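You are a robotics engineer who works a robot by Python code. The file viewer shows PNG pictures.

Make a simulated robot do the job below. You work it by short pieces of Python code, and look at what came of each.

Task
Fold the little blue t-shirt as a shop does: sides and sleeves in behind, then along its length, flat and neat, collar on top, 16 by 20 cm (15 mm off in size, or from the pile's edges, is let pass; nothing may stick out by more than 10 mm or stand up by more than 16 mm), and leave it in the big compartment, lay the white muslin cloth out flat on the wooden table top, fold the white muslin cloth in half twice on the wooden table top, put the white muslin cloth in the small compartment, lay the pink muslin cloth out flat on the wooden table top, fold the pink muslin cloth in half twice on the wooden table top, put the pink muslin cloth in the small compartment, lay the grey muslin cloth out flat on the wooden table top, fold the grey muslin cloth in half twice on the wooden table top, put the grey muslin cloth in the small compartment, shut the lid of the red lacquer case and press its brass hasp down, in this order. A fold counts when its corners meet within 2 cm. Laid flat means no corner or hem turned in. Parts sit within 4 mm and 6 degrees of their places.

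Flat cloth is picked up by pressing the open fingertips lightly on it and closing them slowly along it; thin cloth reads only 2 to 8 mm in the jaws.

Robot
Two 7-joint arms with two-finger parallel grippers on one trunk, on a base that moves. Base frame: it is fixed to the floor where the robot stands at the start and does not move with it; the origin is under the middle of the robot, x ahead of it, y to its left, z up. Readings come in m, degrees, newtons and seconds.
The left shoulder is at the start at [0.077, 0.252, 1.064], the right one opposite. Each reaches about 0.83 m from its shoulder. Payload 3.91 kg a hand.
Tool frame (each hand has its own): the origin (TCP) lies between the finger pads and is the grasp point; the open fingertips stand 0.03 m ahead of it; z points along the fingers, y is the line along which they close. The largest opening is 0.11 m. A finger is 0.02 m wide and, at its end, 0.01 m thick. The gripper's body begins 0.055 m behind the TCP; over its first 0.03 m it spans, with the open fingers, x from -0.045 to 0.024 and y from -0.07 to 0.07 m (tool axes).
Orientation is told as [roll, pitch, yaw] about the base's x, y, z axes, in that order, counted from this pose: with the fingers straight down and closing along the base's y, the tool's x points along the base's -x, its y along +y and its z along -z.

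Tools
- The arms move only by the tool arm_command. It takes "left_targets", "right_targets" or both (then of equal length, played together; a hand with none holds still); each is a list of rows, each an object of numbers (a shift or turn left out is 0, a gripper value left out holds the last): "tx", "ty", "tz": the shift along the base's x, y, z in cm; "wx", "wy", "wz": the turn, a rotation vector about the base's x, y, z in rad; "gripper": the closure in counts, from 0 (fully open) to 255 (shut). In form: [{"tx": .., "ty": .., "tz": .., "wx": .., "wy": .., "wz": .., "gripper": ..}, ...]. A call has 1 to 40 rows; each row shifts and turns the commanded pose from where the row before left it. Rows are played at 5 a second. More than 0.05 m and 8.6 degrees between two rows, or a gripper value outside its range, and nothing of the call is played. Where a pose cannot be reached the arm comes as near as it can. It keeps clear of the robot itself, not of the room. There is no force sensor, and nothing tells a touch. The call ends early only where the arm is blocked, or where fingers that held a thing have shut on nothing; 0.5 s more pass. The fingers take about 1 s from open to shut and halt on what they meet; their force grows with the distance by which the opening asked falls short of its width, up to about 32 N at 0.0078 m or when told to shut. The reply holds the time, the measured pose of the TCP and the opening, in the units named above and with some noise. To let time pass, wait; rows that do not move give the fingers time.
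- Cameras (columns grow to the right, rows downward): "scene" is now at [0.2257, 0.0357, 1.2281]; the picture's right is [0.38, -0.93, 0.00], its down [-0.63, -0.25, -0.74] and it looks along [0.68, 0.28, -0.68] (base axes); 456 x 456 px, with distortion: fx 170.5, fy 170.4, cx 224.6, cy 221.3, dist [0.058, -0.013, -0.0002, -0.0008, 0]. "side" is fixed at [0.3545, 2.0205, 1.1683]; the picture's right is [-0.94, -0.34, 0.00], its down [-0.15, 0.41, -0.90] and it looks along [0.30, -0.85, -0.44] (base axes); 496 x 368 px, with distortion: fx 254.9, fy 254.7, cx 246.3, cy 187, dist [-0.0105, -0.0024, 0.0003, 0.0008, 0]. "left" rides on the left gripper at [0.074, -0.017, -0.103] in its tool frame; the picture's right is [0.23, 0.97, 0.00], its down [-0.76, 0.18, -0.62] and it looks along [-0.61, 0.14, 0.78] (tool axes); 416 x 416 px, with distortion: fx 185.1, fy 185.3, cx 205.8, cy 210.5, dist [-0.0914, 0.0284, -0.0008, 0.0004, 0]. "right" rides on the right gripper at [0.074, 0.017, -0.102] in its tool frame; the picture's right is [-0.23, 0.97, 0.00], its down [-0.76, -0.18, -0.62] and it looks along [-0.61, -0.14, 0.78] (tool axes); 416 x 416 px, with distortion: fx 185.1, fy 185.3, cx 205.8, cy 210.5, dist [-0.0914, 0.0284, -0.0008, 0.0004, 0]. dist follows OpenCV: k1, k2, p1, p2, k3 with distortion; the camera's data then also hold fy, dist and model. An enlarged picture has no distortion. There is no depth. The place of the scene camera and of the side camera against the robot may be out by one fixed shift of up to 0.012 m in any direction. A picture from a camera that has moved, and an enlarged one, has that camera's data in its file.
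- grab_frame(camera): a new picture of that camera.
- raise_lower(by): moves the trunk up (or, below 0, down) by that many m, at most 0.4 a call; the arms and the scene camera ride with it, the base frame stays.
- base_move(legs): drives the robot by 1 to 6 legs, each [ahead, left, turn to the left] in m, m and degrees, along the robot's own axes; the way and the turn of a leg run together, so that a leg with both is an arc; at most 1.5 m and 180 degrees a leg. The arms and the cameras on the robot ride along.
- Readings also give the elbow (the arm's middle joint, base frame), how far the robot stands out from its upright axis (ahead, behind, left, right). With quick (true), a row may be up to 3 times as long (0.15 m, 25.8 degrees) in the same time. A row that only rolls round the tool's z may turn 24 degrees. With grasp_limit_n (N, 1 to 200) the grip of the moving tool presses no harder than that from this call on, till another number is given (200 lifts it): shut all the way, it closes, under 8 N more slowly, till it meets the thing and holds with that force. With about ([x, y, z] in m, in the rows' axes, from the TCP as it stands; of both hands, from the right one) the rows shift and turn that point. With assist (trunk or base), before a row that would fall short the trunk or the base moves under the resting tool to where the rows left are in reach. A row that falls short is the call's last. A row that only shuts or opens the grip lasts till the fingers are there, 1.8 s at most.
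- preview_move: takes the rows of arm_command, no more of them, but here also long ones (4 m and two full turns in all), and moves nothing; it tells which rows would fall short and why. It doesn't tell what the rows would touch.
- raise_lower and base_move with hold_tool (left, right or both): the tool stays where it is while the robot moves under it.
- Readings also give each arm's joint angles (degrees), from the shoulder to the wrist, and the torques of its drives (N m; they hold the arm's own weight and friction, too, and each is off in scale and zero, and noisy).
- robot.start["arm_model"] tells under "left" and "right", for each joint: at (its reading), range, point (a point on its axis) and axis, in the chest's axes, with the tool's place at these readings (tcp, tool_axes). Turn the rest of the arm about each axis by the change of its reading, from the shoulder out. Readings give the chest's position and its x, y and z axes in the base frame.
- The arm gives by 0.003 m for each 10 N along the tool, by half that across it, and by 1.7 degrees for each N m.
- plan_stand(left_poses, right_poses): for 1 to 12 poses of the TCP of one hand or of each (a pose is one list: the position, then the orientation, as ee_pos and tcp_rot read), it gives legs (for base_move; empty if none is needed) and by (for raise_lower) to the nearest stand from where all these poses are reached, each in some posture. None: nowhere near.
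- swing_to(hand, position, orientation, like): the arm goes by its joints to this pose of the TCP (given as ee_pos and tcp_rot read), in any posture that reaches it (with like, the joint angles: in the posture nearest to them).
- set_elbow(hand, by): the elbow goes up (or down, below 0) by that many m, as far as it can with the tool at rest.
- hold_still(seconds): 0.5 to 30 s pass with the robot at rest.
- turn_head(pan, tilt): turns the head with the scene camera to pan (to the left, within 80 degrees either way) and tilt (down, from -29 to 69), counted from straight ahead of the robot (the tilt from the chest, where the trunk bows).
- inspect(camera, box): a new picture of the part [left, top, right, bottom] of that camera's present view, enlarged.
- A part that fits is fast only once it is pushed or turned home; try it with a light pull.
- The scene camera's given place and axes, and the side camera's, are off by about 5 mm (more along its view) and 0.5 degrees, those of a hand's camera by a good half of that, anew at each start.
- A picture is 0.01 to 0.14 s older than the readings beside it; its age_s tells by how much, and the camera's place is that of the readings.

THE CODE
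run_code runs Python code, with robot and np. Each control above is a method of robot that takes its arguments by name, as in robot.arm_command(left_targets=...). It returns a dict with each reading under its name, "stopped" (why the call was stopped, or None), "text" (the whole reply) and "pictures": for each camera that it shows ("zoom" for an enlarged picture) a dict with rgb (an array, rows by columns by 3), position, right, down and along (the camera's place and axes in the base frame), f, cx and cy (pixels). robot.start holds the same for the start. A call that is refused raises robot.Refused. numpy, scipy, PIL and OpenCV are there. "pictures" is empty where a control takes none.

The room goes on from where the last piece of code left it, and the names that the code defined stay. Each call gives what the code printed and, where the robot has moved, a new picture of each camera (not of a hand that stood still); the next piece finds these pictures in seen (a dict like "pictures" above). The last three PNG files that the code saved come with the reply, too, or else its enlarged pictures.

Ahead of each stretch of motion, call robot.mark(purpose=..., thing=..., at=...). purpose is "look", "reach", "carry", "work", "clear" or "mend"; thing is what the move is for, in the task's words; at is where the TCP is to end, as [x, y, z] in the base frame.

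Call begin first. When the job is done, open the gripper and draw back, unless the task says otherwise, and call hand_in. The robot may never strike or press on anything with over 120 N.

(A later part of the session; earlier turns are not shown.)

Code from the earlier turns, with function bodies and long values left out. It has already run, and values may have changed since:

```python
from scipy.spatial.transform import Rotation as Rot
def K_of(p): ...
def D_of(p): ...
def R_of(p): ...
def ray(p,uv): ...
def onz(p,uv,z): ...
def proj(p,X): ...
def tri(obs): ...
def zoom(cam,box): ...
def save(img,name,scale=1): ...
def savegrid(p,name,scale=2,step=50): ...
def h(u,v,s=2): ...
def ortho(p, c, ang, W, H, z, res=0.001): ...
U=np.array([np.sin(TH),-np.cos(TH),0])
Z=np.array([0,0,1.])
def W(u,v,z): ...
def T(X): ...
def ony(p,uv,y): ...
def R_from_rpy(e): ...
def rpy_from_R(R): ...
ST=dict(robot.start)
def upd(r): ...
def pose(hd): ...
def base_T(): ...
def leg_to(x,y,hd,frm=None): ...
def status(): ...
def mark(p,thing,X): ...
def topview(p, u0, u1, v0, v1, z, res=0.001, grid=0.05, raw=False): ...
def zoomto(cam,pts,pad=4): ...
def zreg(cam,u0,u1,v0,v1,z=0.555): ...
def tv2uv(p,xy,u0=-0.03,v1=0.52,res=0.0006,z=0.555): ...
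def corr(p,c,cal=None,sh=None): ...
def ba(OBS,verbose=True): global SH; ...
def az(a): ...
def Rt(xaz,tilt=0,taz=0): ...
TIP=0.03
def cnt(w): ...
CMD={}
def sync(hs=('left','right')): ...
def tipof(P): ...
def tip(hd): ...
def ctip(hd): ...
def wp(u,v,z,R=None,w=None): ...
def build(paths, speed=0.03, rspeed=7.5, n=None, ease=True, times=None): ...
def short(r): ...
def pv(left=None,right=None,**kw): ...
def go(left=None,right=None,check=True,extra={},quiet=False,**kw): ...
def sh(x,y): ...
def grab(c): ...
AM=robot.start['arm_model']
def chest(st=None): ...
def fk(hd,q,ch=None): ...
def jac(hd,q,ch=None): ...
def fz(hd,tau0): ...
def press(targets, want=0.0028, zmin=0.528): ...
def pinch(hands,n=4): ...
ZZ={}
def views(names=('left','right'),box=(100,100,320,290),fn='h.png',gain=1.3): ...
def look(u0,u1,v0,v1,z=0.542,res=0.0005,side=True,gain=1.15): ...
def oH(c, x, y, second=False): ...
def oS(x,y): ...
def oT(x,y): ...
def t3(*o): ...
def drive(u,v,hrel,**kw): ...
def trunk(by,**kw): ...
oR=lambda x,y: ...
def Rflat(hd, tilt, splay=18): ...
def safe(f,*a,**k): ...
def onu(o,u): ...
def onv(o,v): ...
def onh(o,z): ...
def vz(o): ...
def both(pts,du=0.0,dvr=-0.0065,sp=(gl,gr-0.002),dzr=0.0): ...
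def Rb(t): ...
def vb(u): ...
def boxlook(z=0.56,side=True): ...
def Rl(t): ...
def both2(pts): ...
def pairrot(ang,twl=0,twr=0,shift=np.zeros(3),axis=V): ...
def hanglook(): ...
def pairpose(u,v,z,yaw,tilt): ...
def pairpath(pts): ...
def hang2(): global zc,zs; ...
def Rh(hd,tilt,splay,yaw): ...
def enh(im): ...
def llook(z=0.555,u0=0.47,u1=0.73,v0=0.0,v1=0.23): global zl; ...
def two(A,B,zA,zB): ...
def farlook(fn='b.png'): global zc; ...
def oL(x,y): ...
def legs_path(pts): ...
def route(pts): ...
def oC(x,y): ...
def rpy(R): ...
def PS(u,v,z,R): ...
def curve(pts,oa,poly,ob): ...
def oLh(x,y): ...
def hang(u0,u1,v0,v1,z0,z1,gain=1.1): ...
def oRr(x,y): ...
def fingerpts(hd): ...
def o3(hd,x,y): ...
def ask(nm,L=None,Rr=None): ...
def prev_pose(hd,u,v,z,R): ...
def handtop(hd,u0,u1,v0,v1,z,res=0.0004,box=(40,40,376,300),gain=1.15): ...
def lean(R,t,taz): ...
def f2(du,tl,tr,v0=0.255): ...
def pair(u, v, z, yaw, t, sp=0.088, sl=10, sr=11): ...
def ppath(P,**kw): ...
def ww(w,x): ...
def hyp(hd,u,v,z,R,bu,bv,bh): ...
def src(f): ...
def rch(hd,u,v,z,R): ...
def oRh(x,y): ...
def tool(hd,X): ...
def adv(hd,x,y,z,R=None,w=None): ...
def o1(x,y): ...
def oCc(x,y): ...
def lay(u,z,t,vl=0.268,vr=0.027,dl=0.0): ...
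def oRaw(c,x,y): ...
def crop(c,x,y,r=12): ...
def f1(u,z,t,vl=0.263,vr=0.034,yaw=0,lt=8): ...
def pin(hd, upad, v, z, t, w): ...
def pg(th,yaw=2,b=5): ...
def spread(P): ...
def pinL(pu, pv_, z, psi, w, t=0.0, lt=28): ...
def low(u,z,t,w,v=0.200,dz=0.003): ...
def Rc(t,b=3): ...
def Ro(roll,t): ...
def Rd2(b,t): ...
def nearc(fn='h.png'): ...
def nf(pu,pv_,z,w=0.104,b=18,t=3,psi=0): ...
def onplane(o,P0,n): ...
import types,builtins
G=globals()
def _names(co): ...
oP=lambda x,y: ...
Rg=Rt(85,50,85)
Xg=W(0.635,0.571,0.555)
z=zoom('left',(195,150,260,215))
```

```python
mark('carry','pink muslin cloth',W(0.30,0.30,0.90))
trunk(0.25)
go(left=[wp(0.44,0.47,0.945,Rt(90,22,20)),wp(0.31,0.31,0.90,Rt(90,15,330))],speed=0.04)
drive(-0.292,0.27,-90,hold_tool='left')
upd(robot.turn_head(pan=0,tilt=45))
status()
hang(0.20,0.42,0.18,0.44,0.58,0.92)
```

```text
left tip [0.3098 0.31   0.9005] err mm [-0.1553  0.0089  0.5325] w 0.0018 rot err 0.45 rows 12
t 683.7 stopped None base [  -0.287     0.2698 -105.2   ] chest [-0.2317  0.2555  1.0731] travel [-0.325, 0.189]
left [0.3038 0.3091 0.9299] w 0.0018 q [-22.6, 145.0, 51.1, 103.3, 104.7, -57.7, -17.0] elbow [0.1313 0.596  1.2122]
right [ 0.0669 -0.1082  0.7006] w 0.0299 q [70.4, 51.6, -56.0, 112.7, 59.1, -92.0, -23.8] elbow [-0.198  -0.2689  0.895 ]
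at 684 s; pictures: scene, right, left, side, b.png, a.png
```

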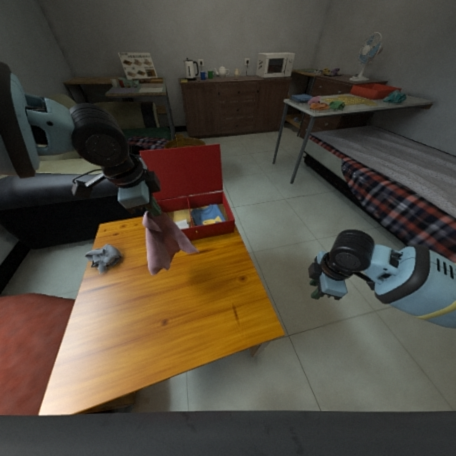

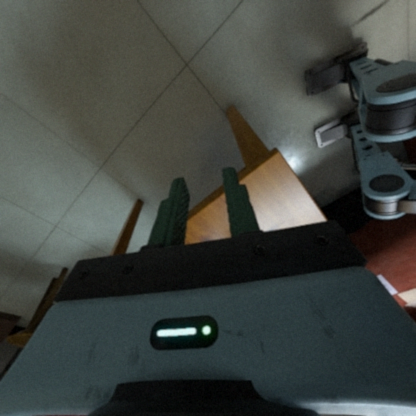

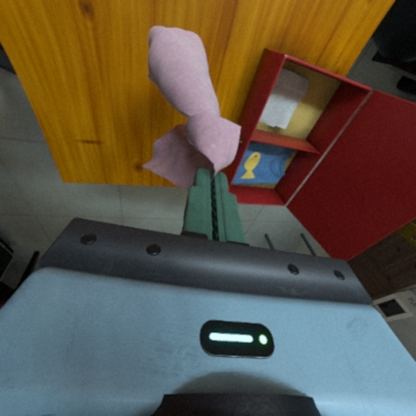

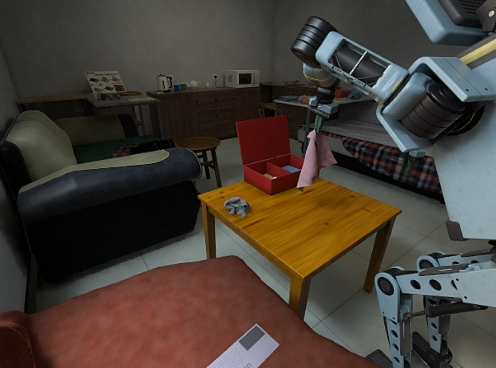

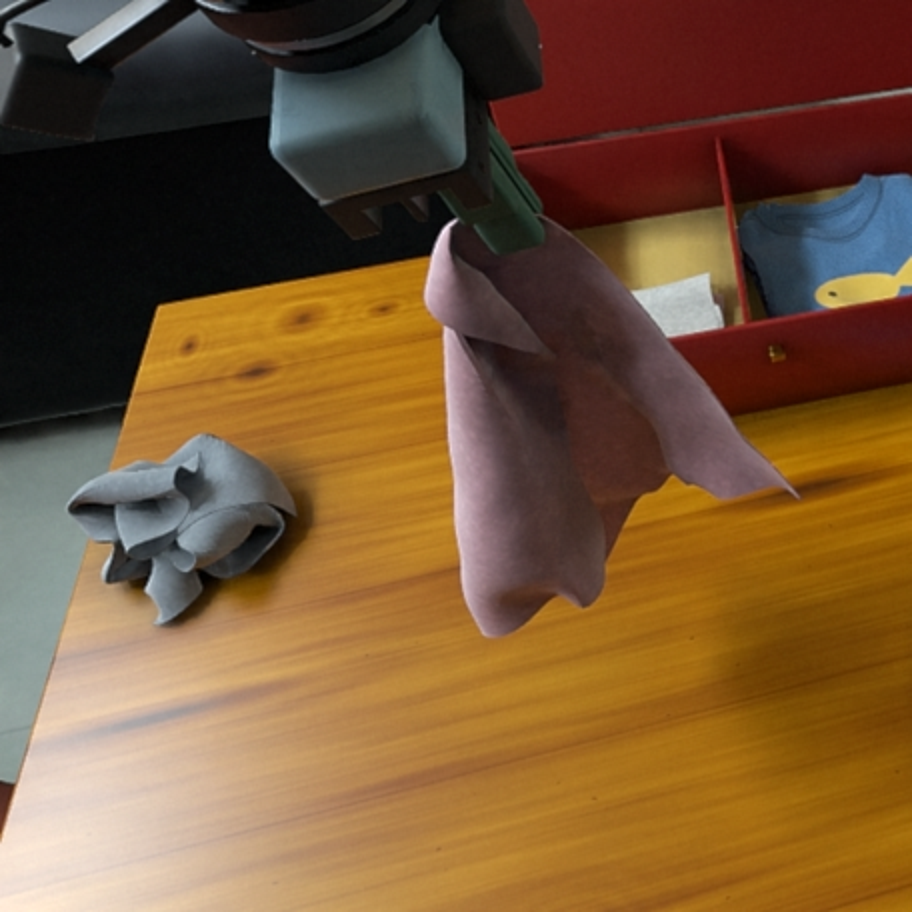

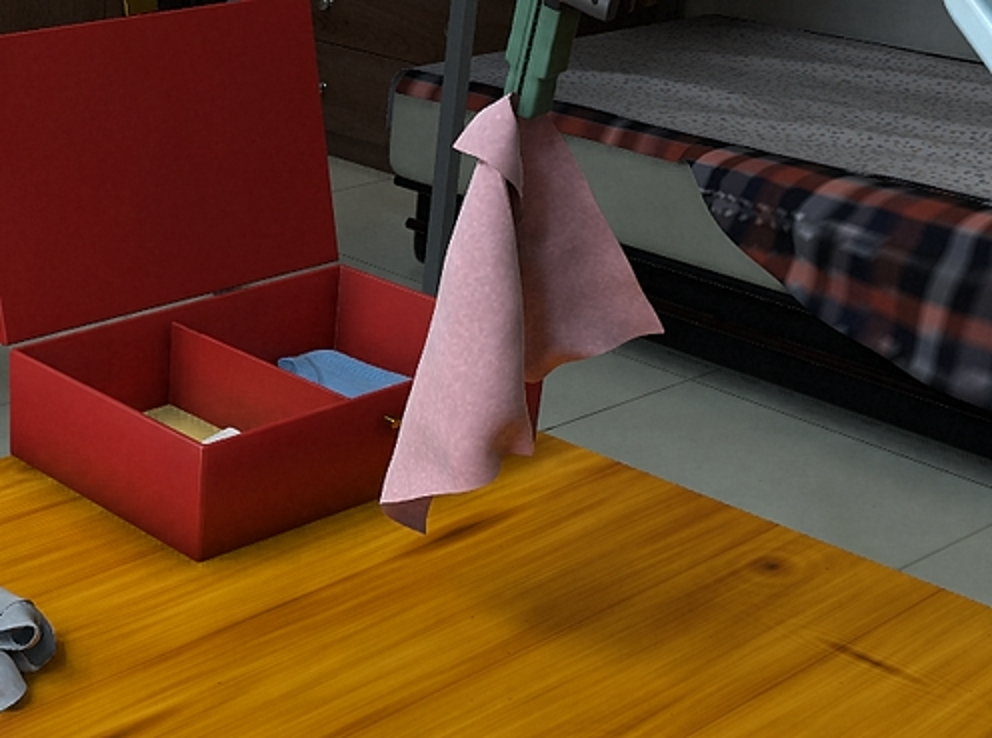

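```python
print(ST['text'][:300])
print('A',t3(oC(800,498),oS(663,333)))
print('upper hem'); curve([(770,460),(730,420),(680,355),(620,280),(545,217)],oC,[(663,333),(640,285),(605,215),(580,165),(552,115)],oS)
print('lower hem'); curve([(775,487),(725,499),(700,487),(672,475)],oC,[(663,333),(630,339),(595,355),(565,362),(537,381),(525,380)],oS)
print('bottom',t3(oC(495,638),oS(381,502)), t3(oC(585,607),oS(533,455)))
```

```text
t: 683.7
left_ee_pos: [0.4392, 0.9043, 0.9299]
left_tcp_rot: [12.8, -7.4, -124.2]
left_width: 0.0018
left_joint angles: [-22.6, 145.0, 51.1, 103.3, 104.7, -57.7, -17.0]
left_joint torques: [15.31, 0.52, 8.03, -3.57, -0.06, 0.21, 0.03]
left_elbow: [0.4491, 1.2389, 1.2122]
right_ee_pos: [0.0144, 0.681
A (array([0.2484, 0.2118, 0.7463]), array([0.3, 0.3]))
upper hem
(770, 460) [648. 301.] [0.2574 0.2221 0.7686] [0.3 0.3]
(730, 420) [629. 263.] [0.2655 0.2363 0.7946] [0.1 0.1]
(680, 355) [603. 211.] [0.28   0.2517 0.8287] [0.3 0.3]
(620, 280) [573. 152.] [0.2958 0.2692 0.8659] [0.2 0.2]
(545, 217) [552. 115.] [0.3026 0.2908 0.8954] [5.2 5.2]
lower hem
(775, 487) [637. 338.] [0.2606 0.2225 0.7421] [0.1 0.1]
(725, 499) [612. 347.] [0.2612 0.2474 0.741 ] [0. 0.]
(700, 487) [573. 360.] [0.2806 0.2596 0.7288] [0. 0.]
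(672, 475) [525. 380.] [0.3052 0.2747 0.7108] [0.3 0.3]
bottom (array([0.2966, 0.3936, 0.6436]), array([19.5, 19.5])) (array([0.2527, 0.3274, 0.689 ]), array([0.4, 0.4]))
at 684 s; pictures: none, as the robot has not moved
```

```python
A=np.array([0.2484,0.2118,0.7463]); Rg=Rt(238,90,58)
pre=W(*A)-0.07*Rg[:,2]+Z*0.008
pv(right=[(pre-0.06*Rg[:,2],Rt(245,60,58),0.035),(pre,Rg,0.035),(pre+0.09*Rg[:,2],Rg,0.035)],speed=0.04,rspeed=8.3)
print(hyp('left',0.31,0.31,0.90,CMD['left'][1],-0.292,0.27,-90))
print(hyp('left',0.31,0.40,0.90,CMD['left'][1],-0.292,0.27,-90))
print(ST.get('cut short'), ST['stands out'])
```

```text
preview 15 rows: every row is in reach
posture: left hand would fall short: row 1 (row 1: joint 2 at its end (1 is at the shoulder); short by 0.09 m and 9.0 degrees; another posture of the arm reaches the last pose; with assist the robot looks for 
posture: left hand would fall short: row 1 (row 1: joint 2 at its end (1 is at the shoulder); short by 0.006 m and 1.0 degrees; another posture of the arm reaches the last pose; with assist the robot looks for
leg 1 [0.6, 0.31, 0.5, 0.58]
at 684 s; pictures: scene, side
```

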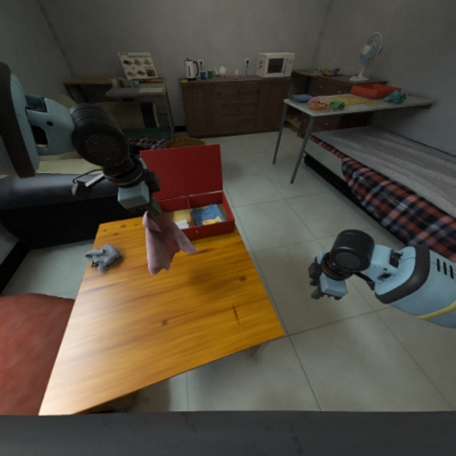

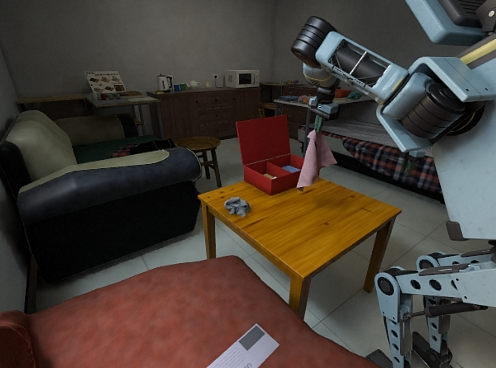

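```python
pre=W(*A)-0.04*Rg[:,2]+Z*0.010-U*0.006
mark('reach','pink muslin cloth',W(*A)+0.024*Rg[:,2]+Z*0.01)
go(right=[(pre-0.07*Rg[:,2]-Z*0.005,Rt(243,70,58),0.035),(pre,Rg,0.035)],speed=0.04,rspeed=8.3)
hang(0.20,0.32,0.15,0.30,0.70,0.82)
views(('right',),box=(110,100,310,290),gain=1.2)
```

```text
right tip [0.221  0.1774 0.7575] err mm [-0.2459 -0.4764  1.1661] w 0.033 rot err 0.22 rows 13
at 687 s; pictures: scene, right, side, b.png, a.png, h.png
```

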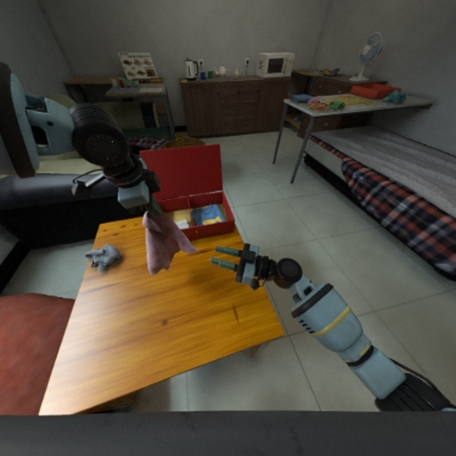

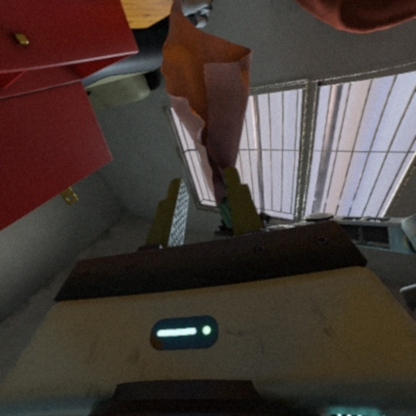

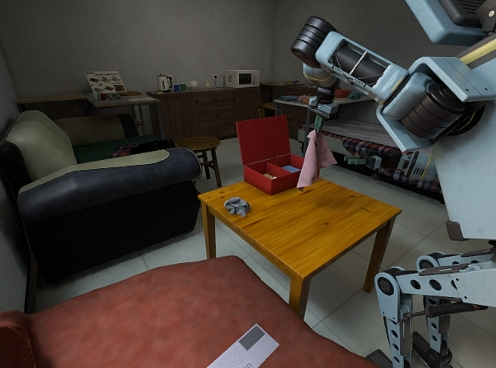

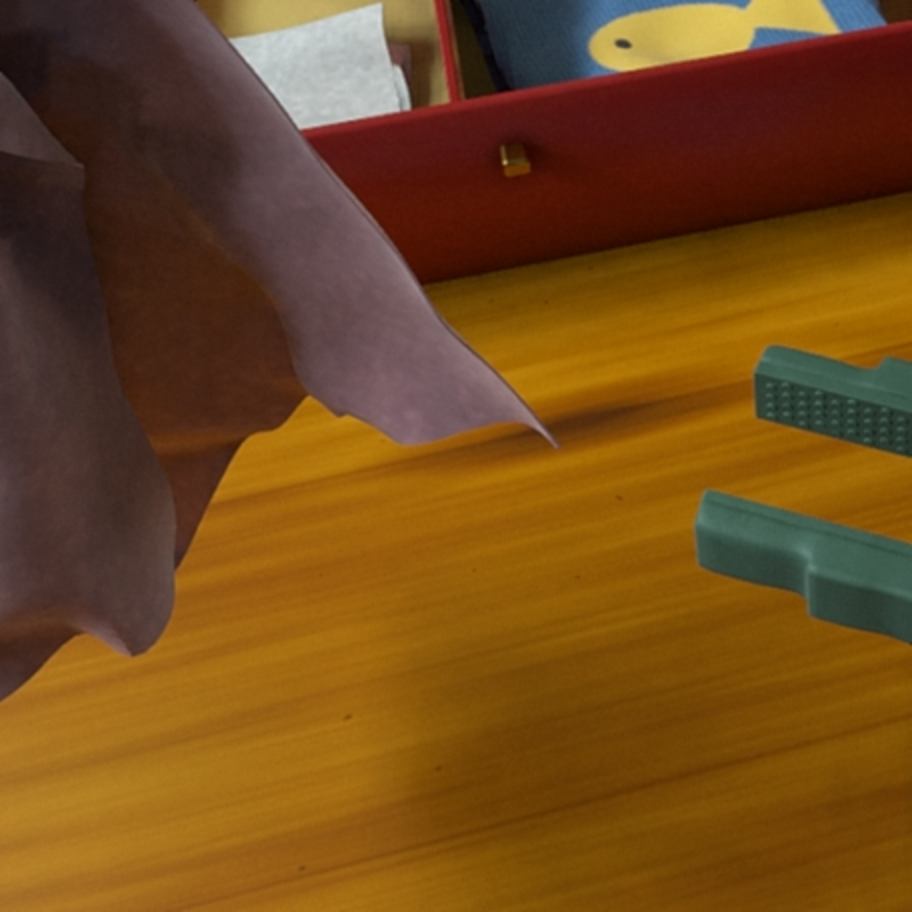

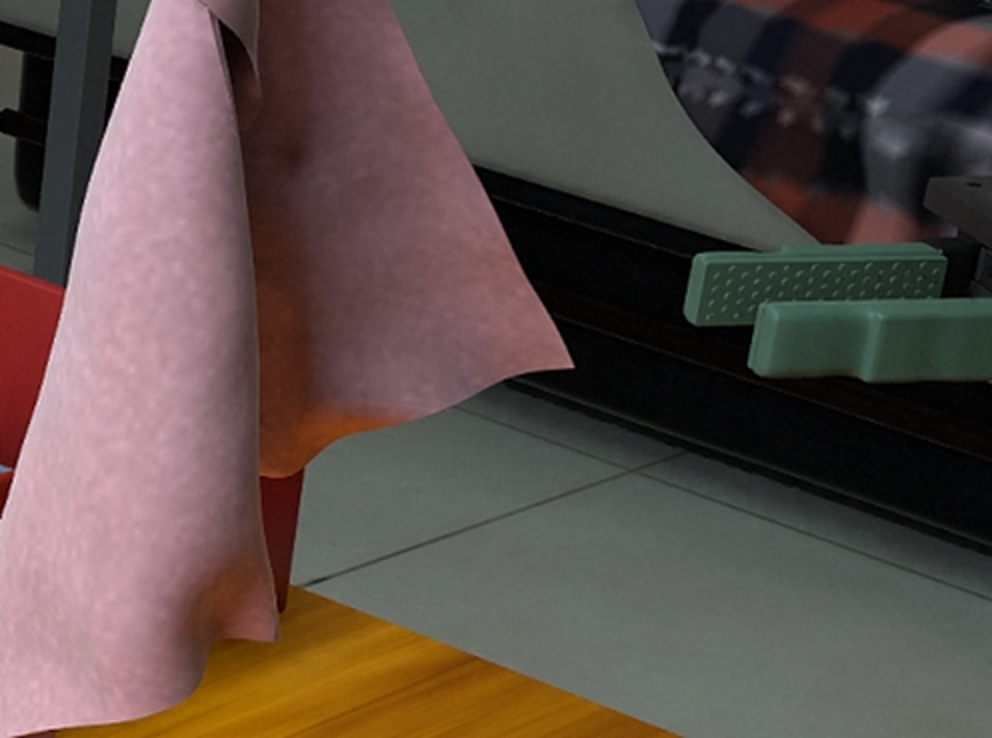

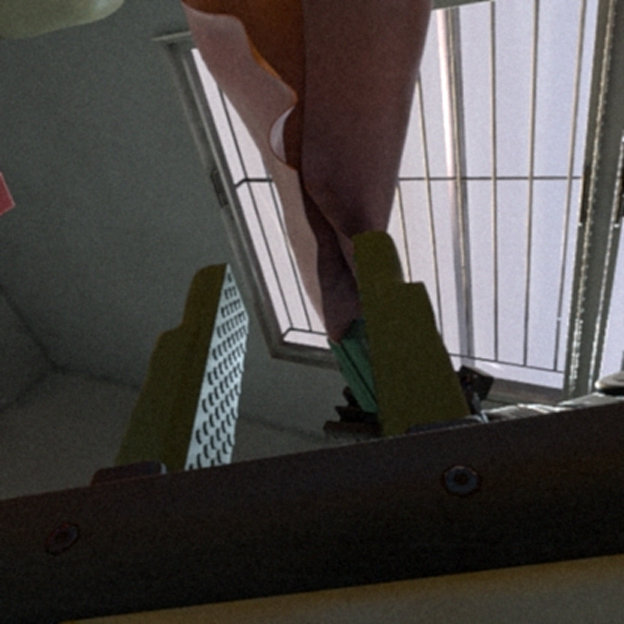

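```python
A2,e=t3(oC(557,447),oS(574,367)); print(A2,e,tool('right',A2))
for nm,c,s in(('far pad low',(756,417),(697,324)),('far pad up',(756,373),(708,262)),('near inner up',(707,490),(764,304))):
    X,e=t3(oC(*c),oS(*s)); print(nm,X.round(4),e,tool('right',X))
X,e=t3(oC(557,447),oH('right',298,170)); print(X,e,tool('right',X))
X,e=t3(oC(520,423),oS(520,374)); print('low hem',e,tool('right',X))
X,e=t3(oC(490,365),oS(540,298)); print('up hem',e,tool('right',X))
```

```text
[0.247  0.2125 0.7466] [0.3 0.3] [ 0.0108 -0.0037  0.0436]
far pad low [0.2397 0.1633 0.7511] [0.4 0.4] [ 0.0064 -0.0233 -0.0021]
far pad up [0.2397 0.1627 0.77  ] [0.9 0.9] [-0.0126 -0.0236 -0.0027]
near inner up [0.2098 0.1811 0.7699] [0.2 0.2] [-0.0124  0.0114 -0.0028]
[0.2429 0.2151 0.7466] [4.2 4.2] [0.0108 0.0013 0.0436]
low hem [0.2 0.2] [ 0.0148 -0.0101  0.0567]
up hem [2. 2.] [-0.0119 -0.0056  0.0582]
at 687 s; pictures: none, as the robot has not moved
```

```python
go(right=[adv('right',0.005,-0.001,0.068)],speed=0.02)
pinch(['right'],4)
hang(0.20,0.32,0.15,0.30,0.70,0.82)
views(('right',),box=(110,100,310,290),gain=1.2)
```

```text
right tip [0.2585 0.2348 0.7516] err mm [ 0.4139 -0.176   0.3063] w 0.033 rot err 0.22 rows 5
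right tip [0.2578 0.2351 0.7518] err mm [-0.331   0.0587  0.5107] w 0.0018 rot err 0.22 rows 4
at 690 s; pictures: scene, right, side, b.png, a.png, h.png
```

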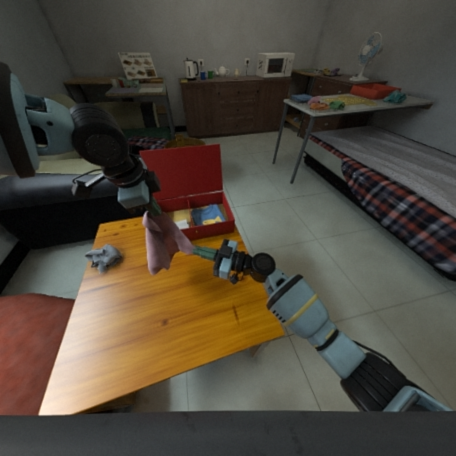

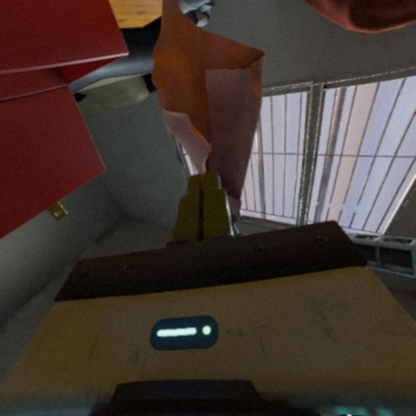

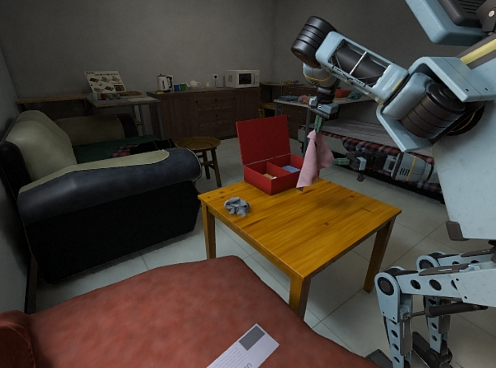

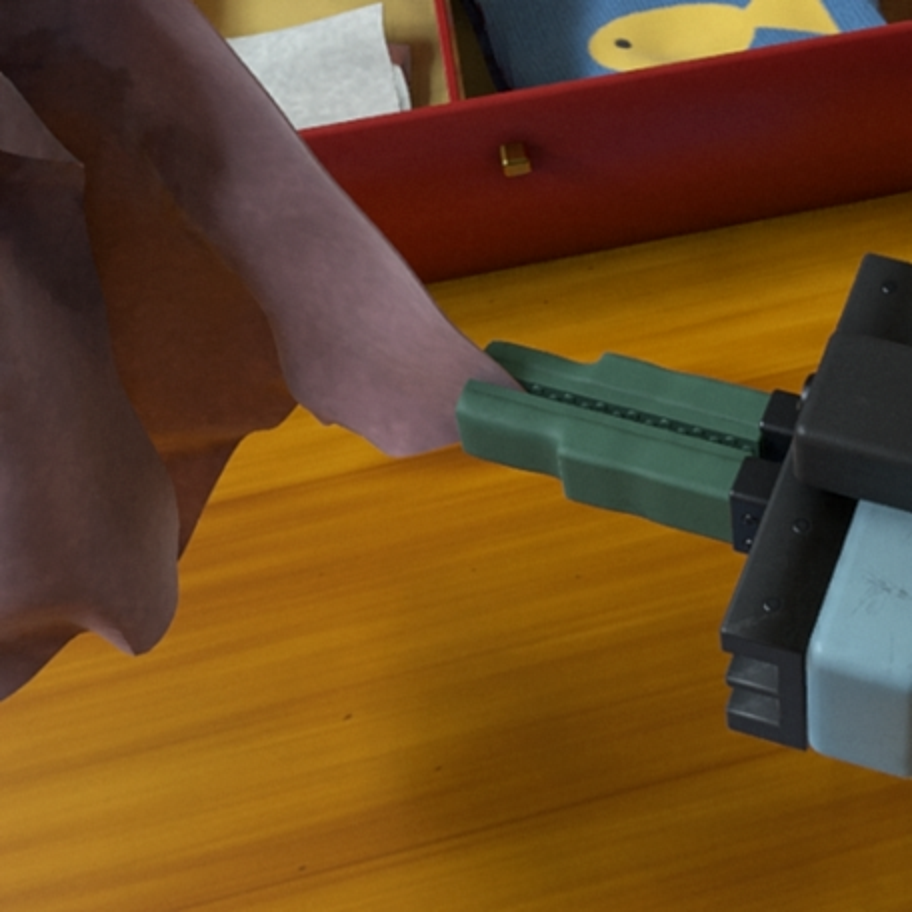

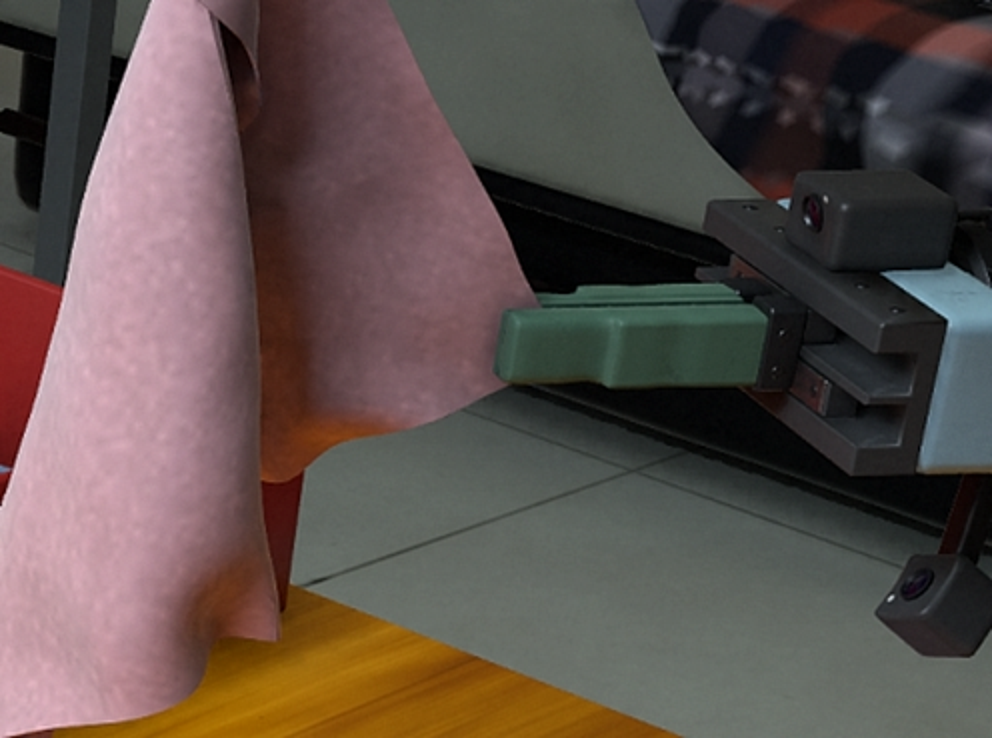

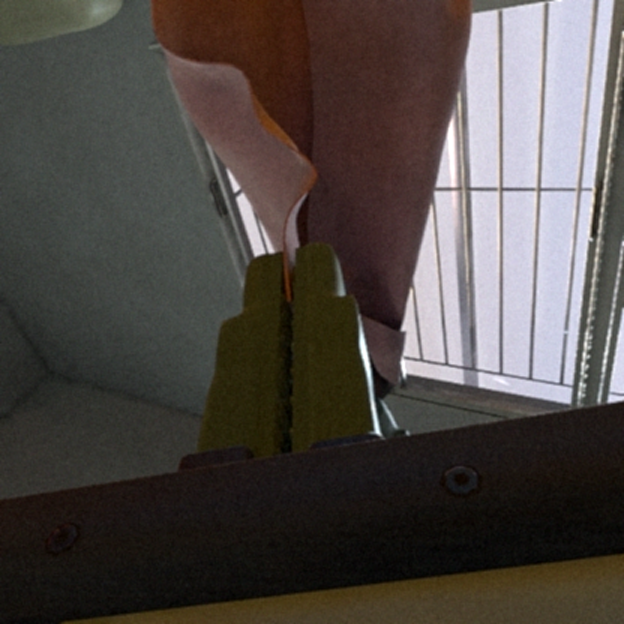

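```python
mark('work','pink muslin cloth',W(0.25,0.16,0.93))
go(left=[wp(0.30,0.335,0.895,Rt(92,20,320))],right=[wp(0.255,0.21,0.86,Rt(245,50,65))],speed=0.035,rspeed=8.3)
go(left=[(None,None,0.035),wp(0.275,0.42,0.88,Rt(100,40,295)),wp(0.24,0.44,0.82,Rt(105,60,288))],right=[wp(0.255,0.205,0.875,Rt(250,43,70)),wp(0.255,0.18,0.92,Rt(265,15,85)),wp(0.255,0.16,0.935,Rt(272,4,90))],speed=0.035,rspeed=8.3)
status()
hang(0.15,0.36,0.05,0.32,0.56,0.95)
```

```text
left tip [0.3002 0.3346 0.8955] err mm [ 0.1917 -0.3948  0.5144] w 0.0018 rot err 0.07 rows 7
right tip [0.2551 0.2099 0.8601] err mm [ 0.0792 -0.1476  0.057 ] w 0.0018 rot err 0.3 rows 7
left tip [0.2405 0.4397 0.8195] err mm [ 0.5466 -0.3167 -0.481 ] w 0.0346 rot err 0.11 rows 10
right tip [0.2549 0.1601 0.9355] err mm [-0.0604  0.0905  0.4806] w 0.0018 rot err 0.25 rows 10
t 694.2 stopped None base [  -0.287     0.2698 -105.2   ] chest [-0.2314  0.2557  1.0728] travel [-0.325, 0.189]
left [0.2325 0.4644 0.8345] w 0.0346 q [-36.7, 90.6, 43.8, 118.9, 142.6, -23.6, -79.3] elbow [-0.0331  0.8076  1.051 ]
right [0.255  0.1579 0.9654] w 0.0018 q [122.3, 2.5, -72.5, 69.1, 86.5, -103.2, -40.6] elbow [ 0.0448 -0.0653  1.072 ]
at 695 s; pictures: scene, right, left, side, b.png, a.png
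```

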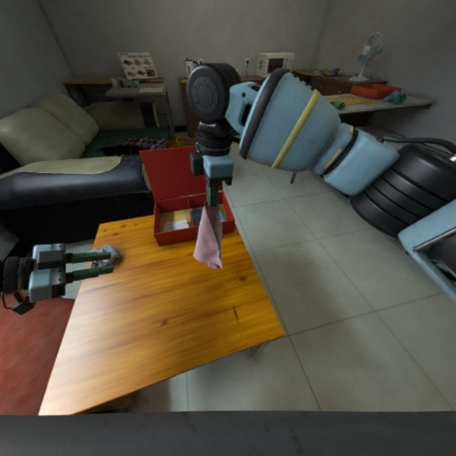

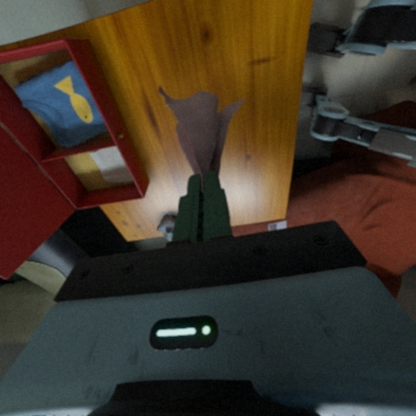

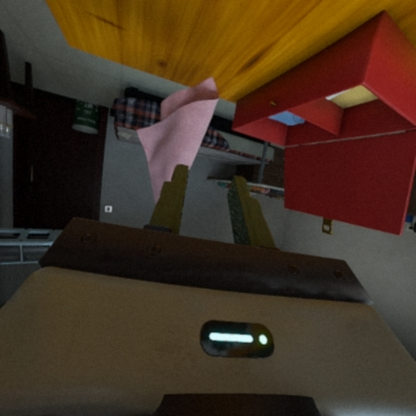

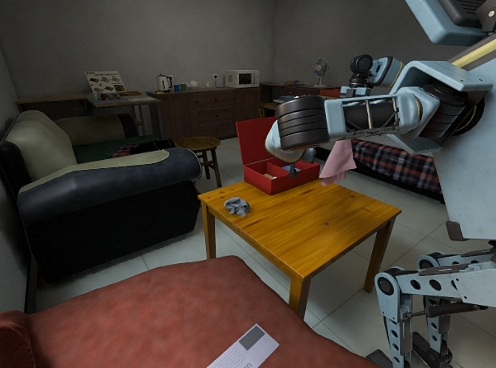

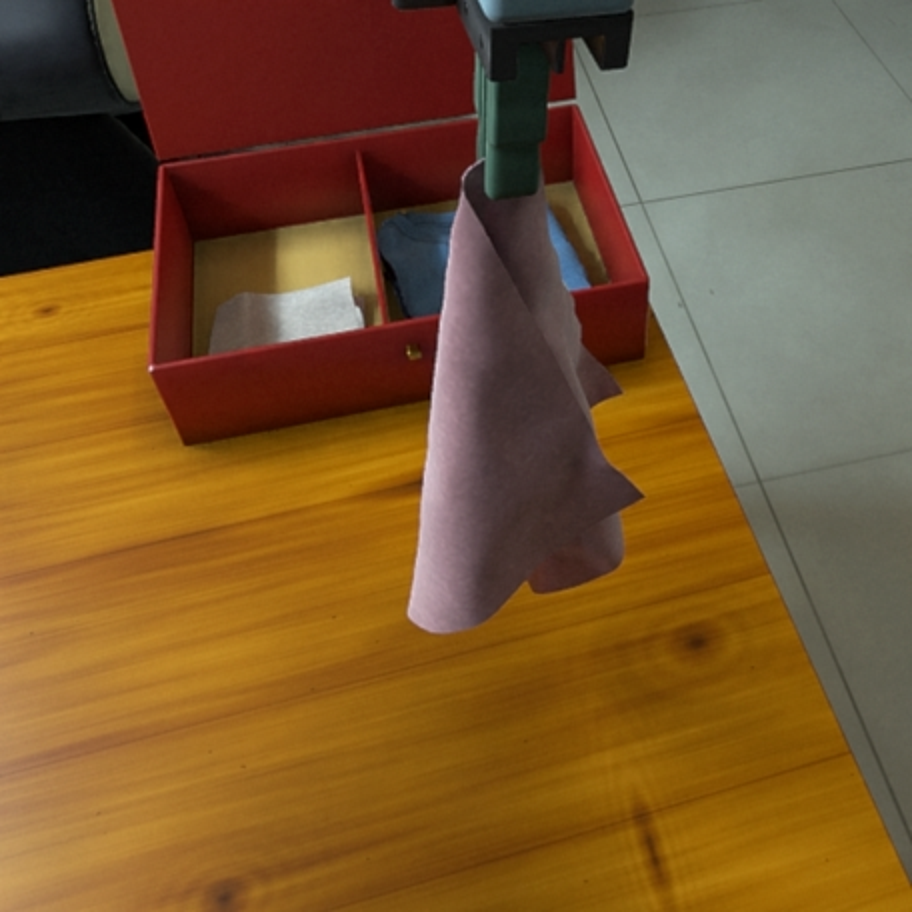

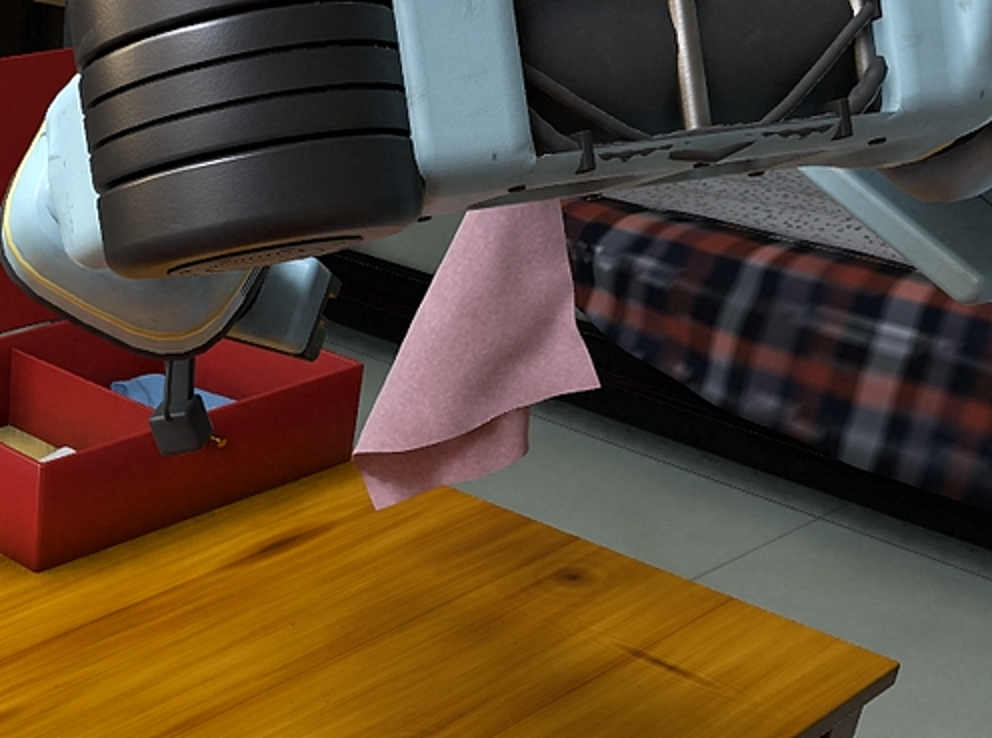

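```python
print('D',t3(oC(644,496),oS(599,387)))
print('upper hem'); curve([(625,478),(600,452),(590,415),(560,360),(510,280)],oC,[(599,387),(590,355),(576,320),(572,275),(562,200),(550,120)],oS)
print('lower hem'); curve([(615,511),(585,527),(550,558),(520,590)],oC,[(599,387),(565,394),(520,407),(470,430),(420,448),(355,455)],oS)
print(ST["right joints allow a turn about the tool's z of"],ST["left joints allow a turn about the tool's z of"])
```

```text
D (array([0.2229, 0.0986, 0.7128]), array([10.1, 10.1]))
upper hem
(625, 478) [582. 334.] [0.2247 0.1151 0.75  ] [0.2 0.2]
(600, 452) [575. 304.] [0.227  0.1282 0.7746] [0.2 0.2]
(590, 415) [571. 270.] [0.2324 0.1318 0.7992] [0. 0.]
(560, 360) [564. 216.] [0.2375 0.1449 0.8387] [0.1 0.1]
(510, 280) [554. 144.] [0.2433 0.1645 0.8909] [0.1 0.1]
lower hem
(615, 511) [549. 398.] [0.24   0.115  0.6954] [0.1 0.1]
(585, 527) [548. 399.] [0.2298 0.1354 0.7032] [0.1 0.1]
(550, 558) [561. 395.] [0.2065 0.1607 0.7199] [0.1 0.1]
(520, 590) [575. 392.] [0.1855 0.181  0.7337] [0.1 0.1]
[210.0, -130.0] [90.0, -250.0]
at 695 s; pictures: none, as the robot has not moved
```

```python
import time; time.sleep(1.5)
hang(0.17,0.33,0.06,0.26,0.60,0.85)
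views(('left',),box=(110,60,250,200),gain=1.2)
```

```text
at 699 s; pictures: b.png, a.png, h.png
```

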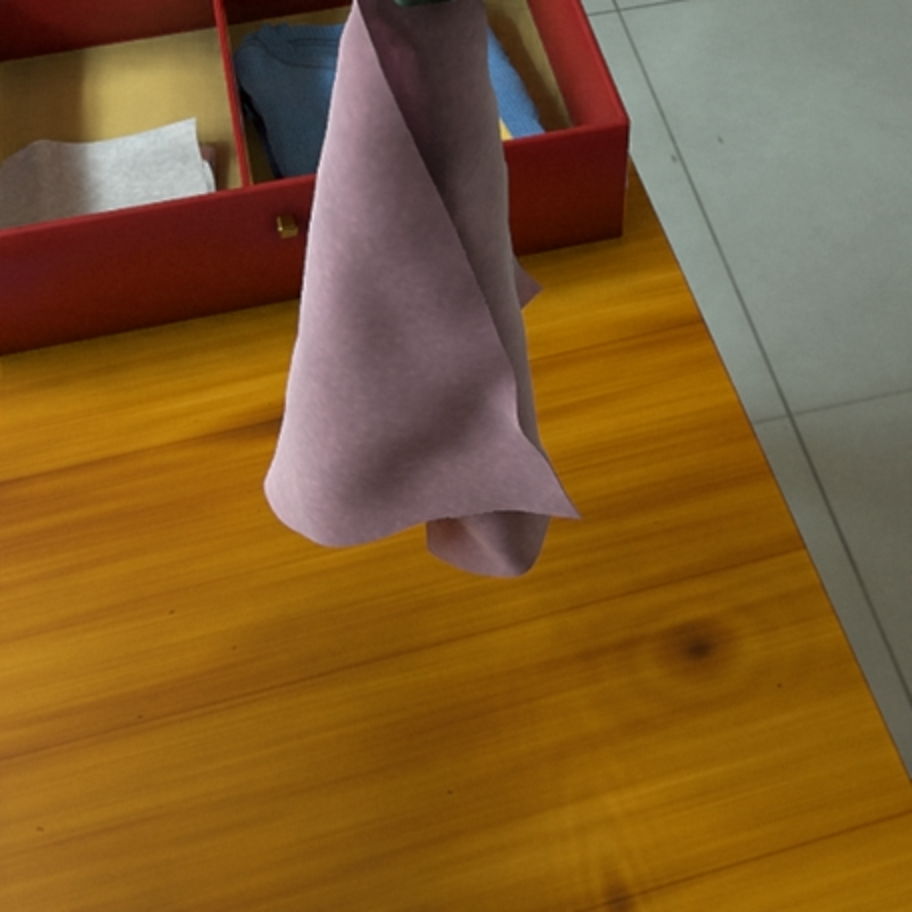

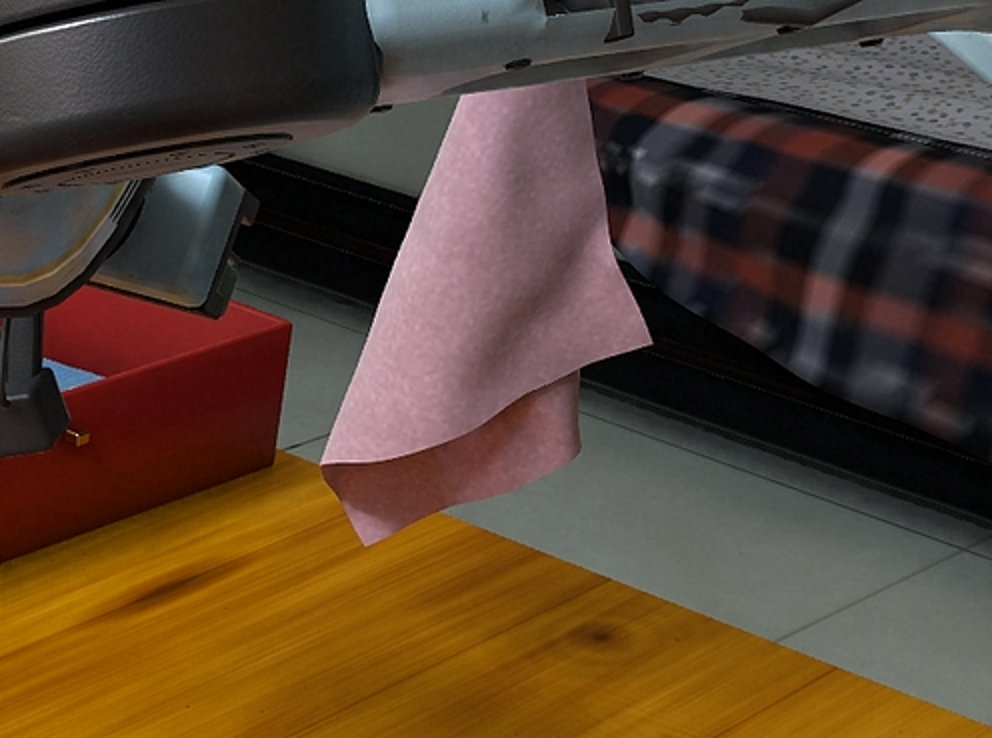

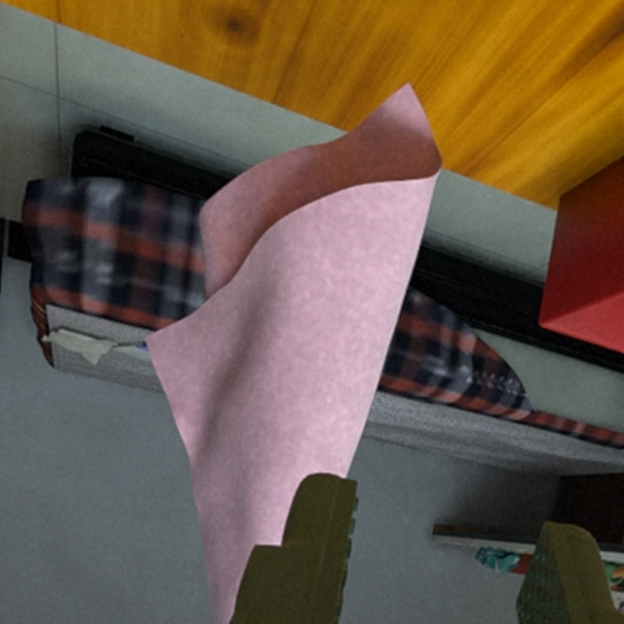

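```python
print('D',t3(oC(580,518),oS(653,343)),t3(oC(580,518),oH('left',146,340)))
print('upper hem'); curve([(562,490),(545,455),(520,428),(510,370),(470,265)],oC,[(653,343),(635,300),(610,245),(603,190),(585,85)],oS)
print('lower hem'); curve([(550,516),(510,511),(460,515),(400,532),(330,546)],oC,[(653,343),(610,357),(570,372),(520,398),(460,438),(400,458),(322,464)],oS)
```

```text
D (array([0.193 , 0.1286, 0.7306]), array([1.5, 1.5])) (array([0.1931, 0.1295, 0.7339]), array([0.3, 0.3]))
upper hem
(562, 490) [640. 311.] [0.1981 0.1346 0.7457] [0.1 0.1]
(545, 455) [626. 281.] [0.205  0.139  0.7597] [0.1 0.1]
(520, 428) [615. 255.] [0.2091 0.1466 0.7731] [0.1 0.1]
(510, 370) [605. 207.] [0.2179 0.1474 0.7946] [0.1 0.1]
(470, 265) [590. 113.] [0.2289 0.1568 0.839 ] [0. 0.]
lower hem
(550, 516) [618. 354.] [0.2026 0.1377 0.723 ] [0. 0.]
(510, 511) [583. 367.] [0.2121 0.1501 0.7165] [0. 0.]
(460, 515) [546. 384.] [0.2195 0.1674 0.7094] [0.1 0.1]
(400, 532) [515. 401.] [0.2205 0.1901 0.706 ] [0. 0.]
(330, 546) [458. 439.] [0.2314 0.216  0.6895] [0.1 0.1]
at 699 s; pictures: none, as the robot has not moved
```

```python
drive(-0.292,0.27,-90,hold_tool='right')
Rg=Rt(125,78,305); Dp=W(0.254,0.227,0.742)
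pre=Dp-0.065*Rg[:,2]
mark('reach','pink muslin cloth',Dp)
Rr=Rot.from_rotvec(Z*np.radians(-103)).as_matrix()@CMD['right'][1]
Rm=Rot.from_rotvec(Z*np.radians(-51)).as_matrix()@CMD['right'][1]
go(left=[wp(0.185,0.40,0.79,Rt(122,70,304)),(pre,Rg,0.035)],right=[wp(0.262,0.16,0.935,Rm),wp(0.27,0.16,0.935,Rr)],speed=0.03,rspeed=6)
status(); time.sleep(2.0)
hang(0.17,0.33,0.14,0.34,0.66,0.85)
views(('left',),box=(110,80,310,270),gain=1.2)
```

```text
Traceback (most recent call last):
  File "code317", line 7, in <module>
    go(left=[wp(0.185,0.40,0.79,Rt(122,70,304)),(pre,Rg,0.035)],right=[wp(0.262,0.16,0.935,Rm),wp(0.27,0.16,0.935,Rr)],speed=0.03,rspeed=6)
    ~~^^^^^^^^^^^^^^^^^^^^^^^^^^^^^^^^^^^^^^^^^^^^^^^^^^^^^^^^^^^^^^^^^^^^^^^^^^^^^^^^^^^^^^^^^^^^^^^^^^^^^^^^^^^^^^^^^^^^^^^^^^^^^^^^^^^^^
  File "code14", line 65, in go
    if short(r): raise RuntimeError('preview: '+r['text'])
                 ^^^^^^^^^^^^^^^^^^^^^^^^^^^^^^^^^^^^^^^^^
RuntimeError: preview: left hand would fall short: row 7, 8, 9 (row 7: joint 1, 5 at its end (1 is at the shoulder); short by 0.019 m and 2.0 degrees; another posture of the arm reaches the last pose; with assist the robot looks for a place from which the rows are in reach)
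at 703 s; pictures: scene, left, side
```

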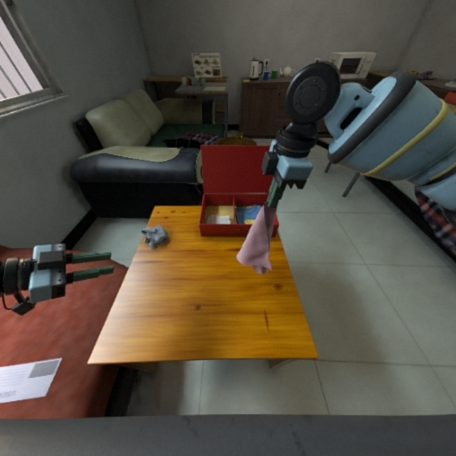

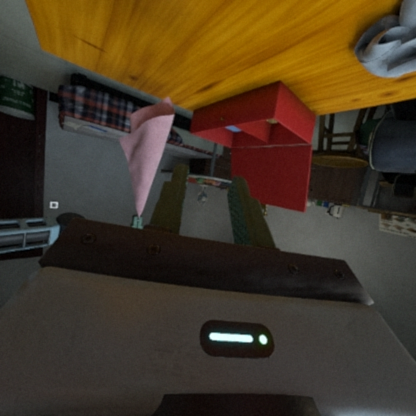

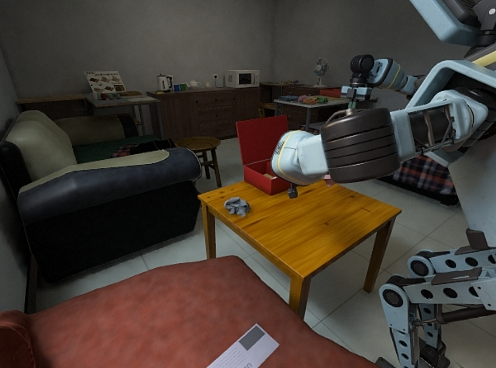

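```python
status()
print([k for k,f in G.items() if isinstance(f,types.FunctionType) and f.__globals__ is G])
am=robot.start['arm_model']['left']; print(type(am), am if len(str(am))<2500 else str(am)[:2500])
print(robot.start['left_joint angles'])
```

```text
t 703.2 stopped None base [ -0.2935   0.2718 -90.2   ] chest [-0.2345  0.2706  1.0731] travel [-0.325, 0.189]
left [0.1603 0.5913 0.8352] w 0.0346 q [-36.7, 90.7, 43.8, 118.9, 142.5, -23.7, -79.2] elbow [-0.1834  0.8551  1.0509]
right [0.2542 0.1547 0.966 ] w 0.0018 q [118.7, 25.7, -68.9, 89.5, 88.4, -105.9, -29.0] elbow [ 0.0933 -0.1022  1.0539]
['K_of', 'D_of', 'R_of', 'ray', 'onz', 'proj', 'tri', 'zoom', 'save', 'savegrid', 'h', 'ortho', 'W', 'T', 'ony', 'R_from_rpy', 'rpy_from_R', 'upd', 'pose', 'base_T', 'leg_to', 'status', 'mark', 'topview', 'zoomto', 'zreg', 'tv2uv', 'corr', 'ba', 'az', 'Rt', 'cnt', 'sync', 'tipof', 'tip', 'ctip', 'wp', 'build', 'short', 'pv', 'go', 'sh', 'grab', 'chest', 'fk', 'jac', 'fz', 'views', 'press', 'pinch', 'look', 'oH', 'oS', 'oT', 't3', 'drive', 'trunk', 'oR', 'Rflat', 'safe', 'onu', 'onv', 'onh', 'vz', 'both', 'Rb', 'vb', 'boxlook', 'Rl', 'both2', 'pairrot', 'hanglook', 'pairpose', 'pairpath', 'hang2', 'Rh', 'enh', 'llook', 'two', 'farlook', 'oL', 'legs_path', 'route', 'oC', 'rpy', 'PS', 'curve', 'oLh', 'hang', 'oRr', 'fingerpts', 'o3', 'ask', 'prev_pose', 'handtop', 'lean', 'f2', 'pair', 'ppath', 'ww', 'oRh', 'hyp', 'src', 'rch', 'oCc', 'Rc', 'tool', 'adv', 'o1', 'lay', 'oRaw', 'crop', 'f1', 'pin', 'pg', 'spread', 'pinL', 'low', 'Ro', 'Rd2', 'nearc', 'nf', 'onplane', '_names', 'oP']
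<class 'dict'> {'at': [58.61, 32.89, -64.87, 118.6, 38.22, -98.41, 69.73], 'range': [[-66.0, 170.0], [-23.0, 147.0], [-147.0, 147.0], [2.0, 144.0], [-164.0, 164.0], [-115.0, 115.0], [-172.0, 172.0]], 'point': [[0.02, 0.182, 0.0], [0.02, 0.252, 0.0], [0.0916, 0.3062, -0.0437], [0.2778, 0.4099, -0.1424], [0.3274, 0.3222, -0.1226], [0.3733, 0.1284, -0.0593], [0.4023, 0.1287, -0.1061]], 'axis': [[0.0, -1.0, 0.0], [0.5208, 0.0, 0.8537], [-0.7168, -0.5431, 0.4373], [-0.2747, -0.3565, -0.893], [-0.2196, 0.9274, -0.3028], [-0.795, -0.35, -0.4955], [-0.5273, -0.0051, 0.8497]], 'slides': [False, False, False, False, False, False, False], 'tcp': [0.4735, 0.1294, -0.2208], 'tool_axes': [[-0.8497, -0.0037, -0.5273], [-0.0059, 1.0, 0.0024], [0.5273, 0.0051, -0.8497]]}
[58.6, 32.9, -64.9, 118.6, 38.2, -98.4, 69.7]
at 703 s; pictures: none, as the robot has not moved
```

```python
from scipy.optimize import least_squares
def ik(hd,X,R,q0,wq=2e-4):
    rg=np.array(AM[hd]['range'],float); q0=np.array(q0,float); Pt=X-TIP*R[:,2]
    def f(q):
        p_,R_,_,_=fk(hd,q); return np.r_[(p_-Pt)*5,Rot.from_matrix(R_@R.T).as_rotvec(),(q-q0)*wq]
    s=least_squares(f,np.clip(q0,rg[:,0]+1,rg[:,1]-1),bounds=(rg[:,0],rg[:,1]))
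    p_,R_,pts,_=fk(hd,s.x); return s.x.round(0),round(np.linalg.norm(p_-Pt)*1000,1),T(pts[3]).round(2)
pre2=Dp-0.13*Rg[:,2]
for q0 in([58,33,-65,118,38,-98,0],[30,60,-20,100,60,-50,-40],[0,70,0,100,90,-30,-60],[60,50,-50,90,0,-30,30]):
    print(ik('left',pre2,Rg,q0),ik('left',Dp,Rg,q0),ik('left',W(0.335,0.268,0.79),Rt(90,12,0),q0))
```

```text
(array([ 45.,  45., -47., 121.,  45., -15.,  -5.]), np.float64(0.0), array([-0.14,  0.74,  0.82])) (array([ 56.,  24., -52., 100.,  43., -18., -10.]), np.float64(0.0), array([-0.07,  0.64,  0.78])) (array([ 99.,   1., -61.,  66.,  46., -97., -37.]), np.float64(0.1), array([0.1 , 0.5 , 0.95]))
(array([ 31.,  30., -26., 121.,  63., -31., -36.]), np.float64(0.0), array([-0.19,  0.68,  0.77])) (array([ 44.,  12., -33., 100.,  55., -32., -38.]), np.float64(0.0), array([-0.12,  0.57,  0.75])) (array([  95.,   -1.,  -54.,   66.,   39., -100.,  -40.]), np.float64(0.0), array([0.09, 0.49, 0.93]))
(array([ 29.,  26., -21., 121.,  64., -36., -40.]), np.float64(0.0), array([-0.21,  0.66,  0.76])) (array([ 41.,   7., -28., 100.,  56., -37., -44.]), np.float64(0.0), array([-0.14,  0.55,  0.74])) (array([  95.,   -1.,  -53.,   66.,   39., -101.,  -40.]), np.float64(0.0), array([0.09, 0.49, 0.93]))
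(array([ 56.,  51., -61., 121.,   9., -10.,  36.]), np.float64(0.0), array([-0.11,  0.76,  0.86])) (array([ 67.,  30., -68., 100.,  11., -12.,  33.]), np.float64(0.0), array([-0.03,  0.66,  0.82])) (array([ 99.,   1., -60.,  66.,  46., -97., -37.]), np.float64(0.0), array([0.1 , 0.5 , 0.94]))
at 703 s; pictures: none, as the robot has not moved
```

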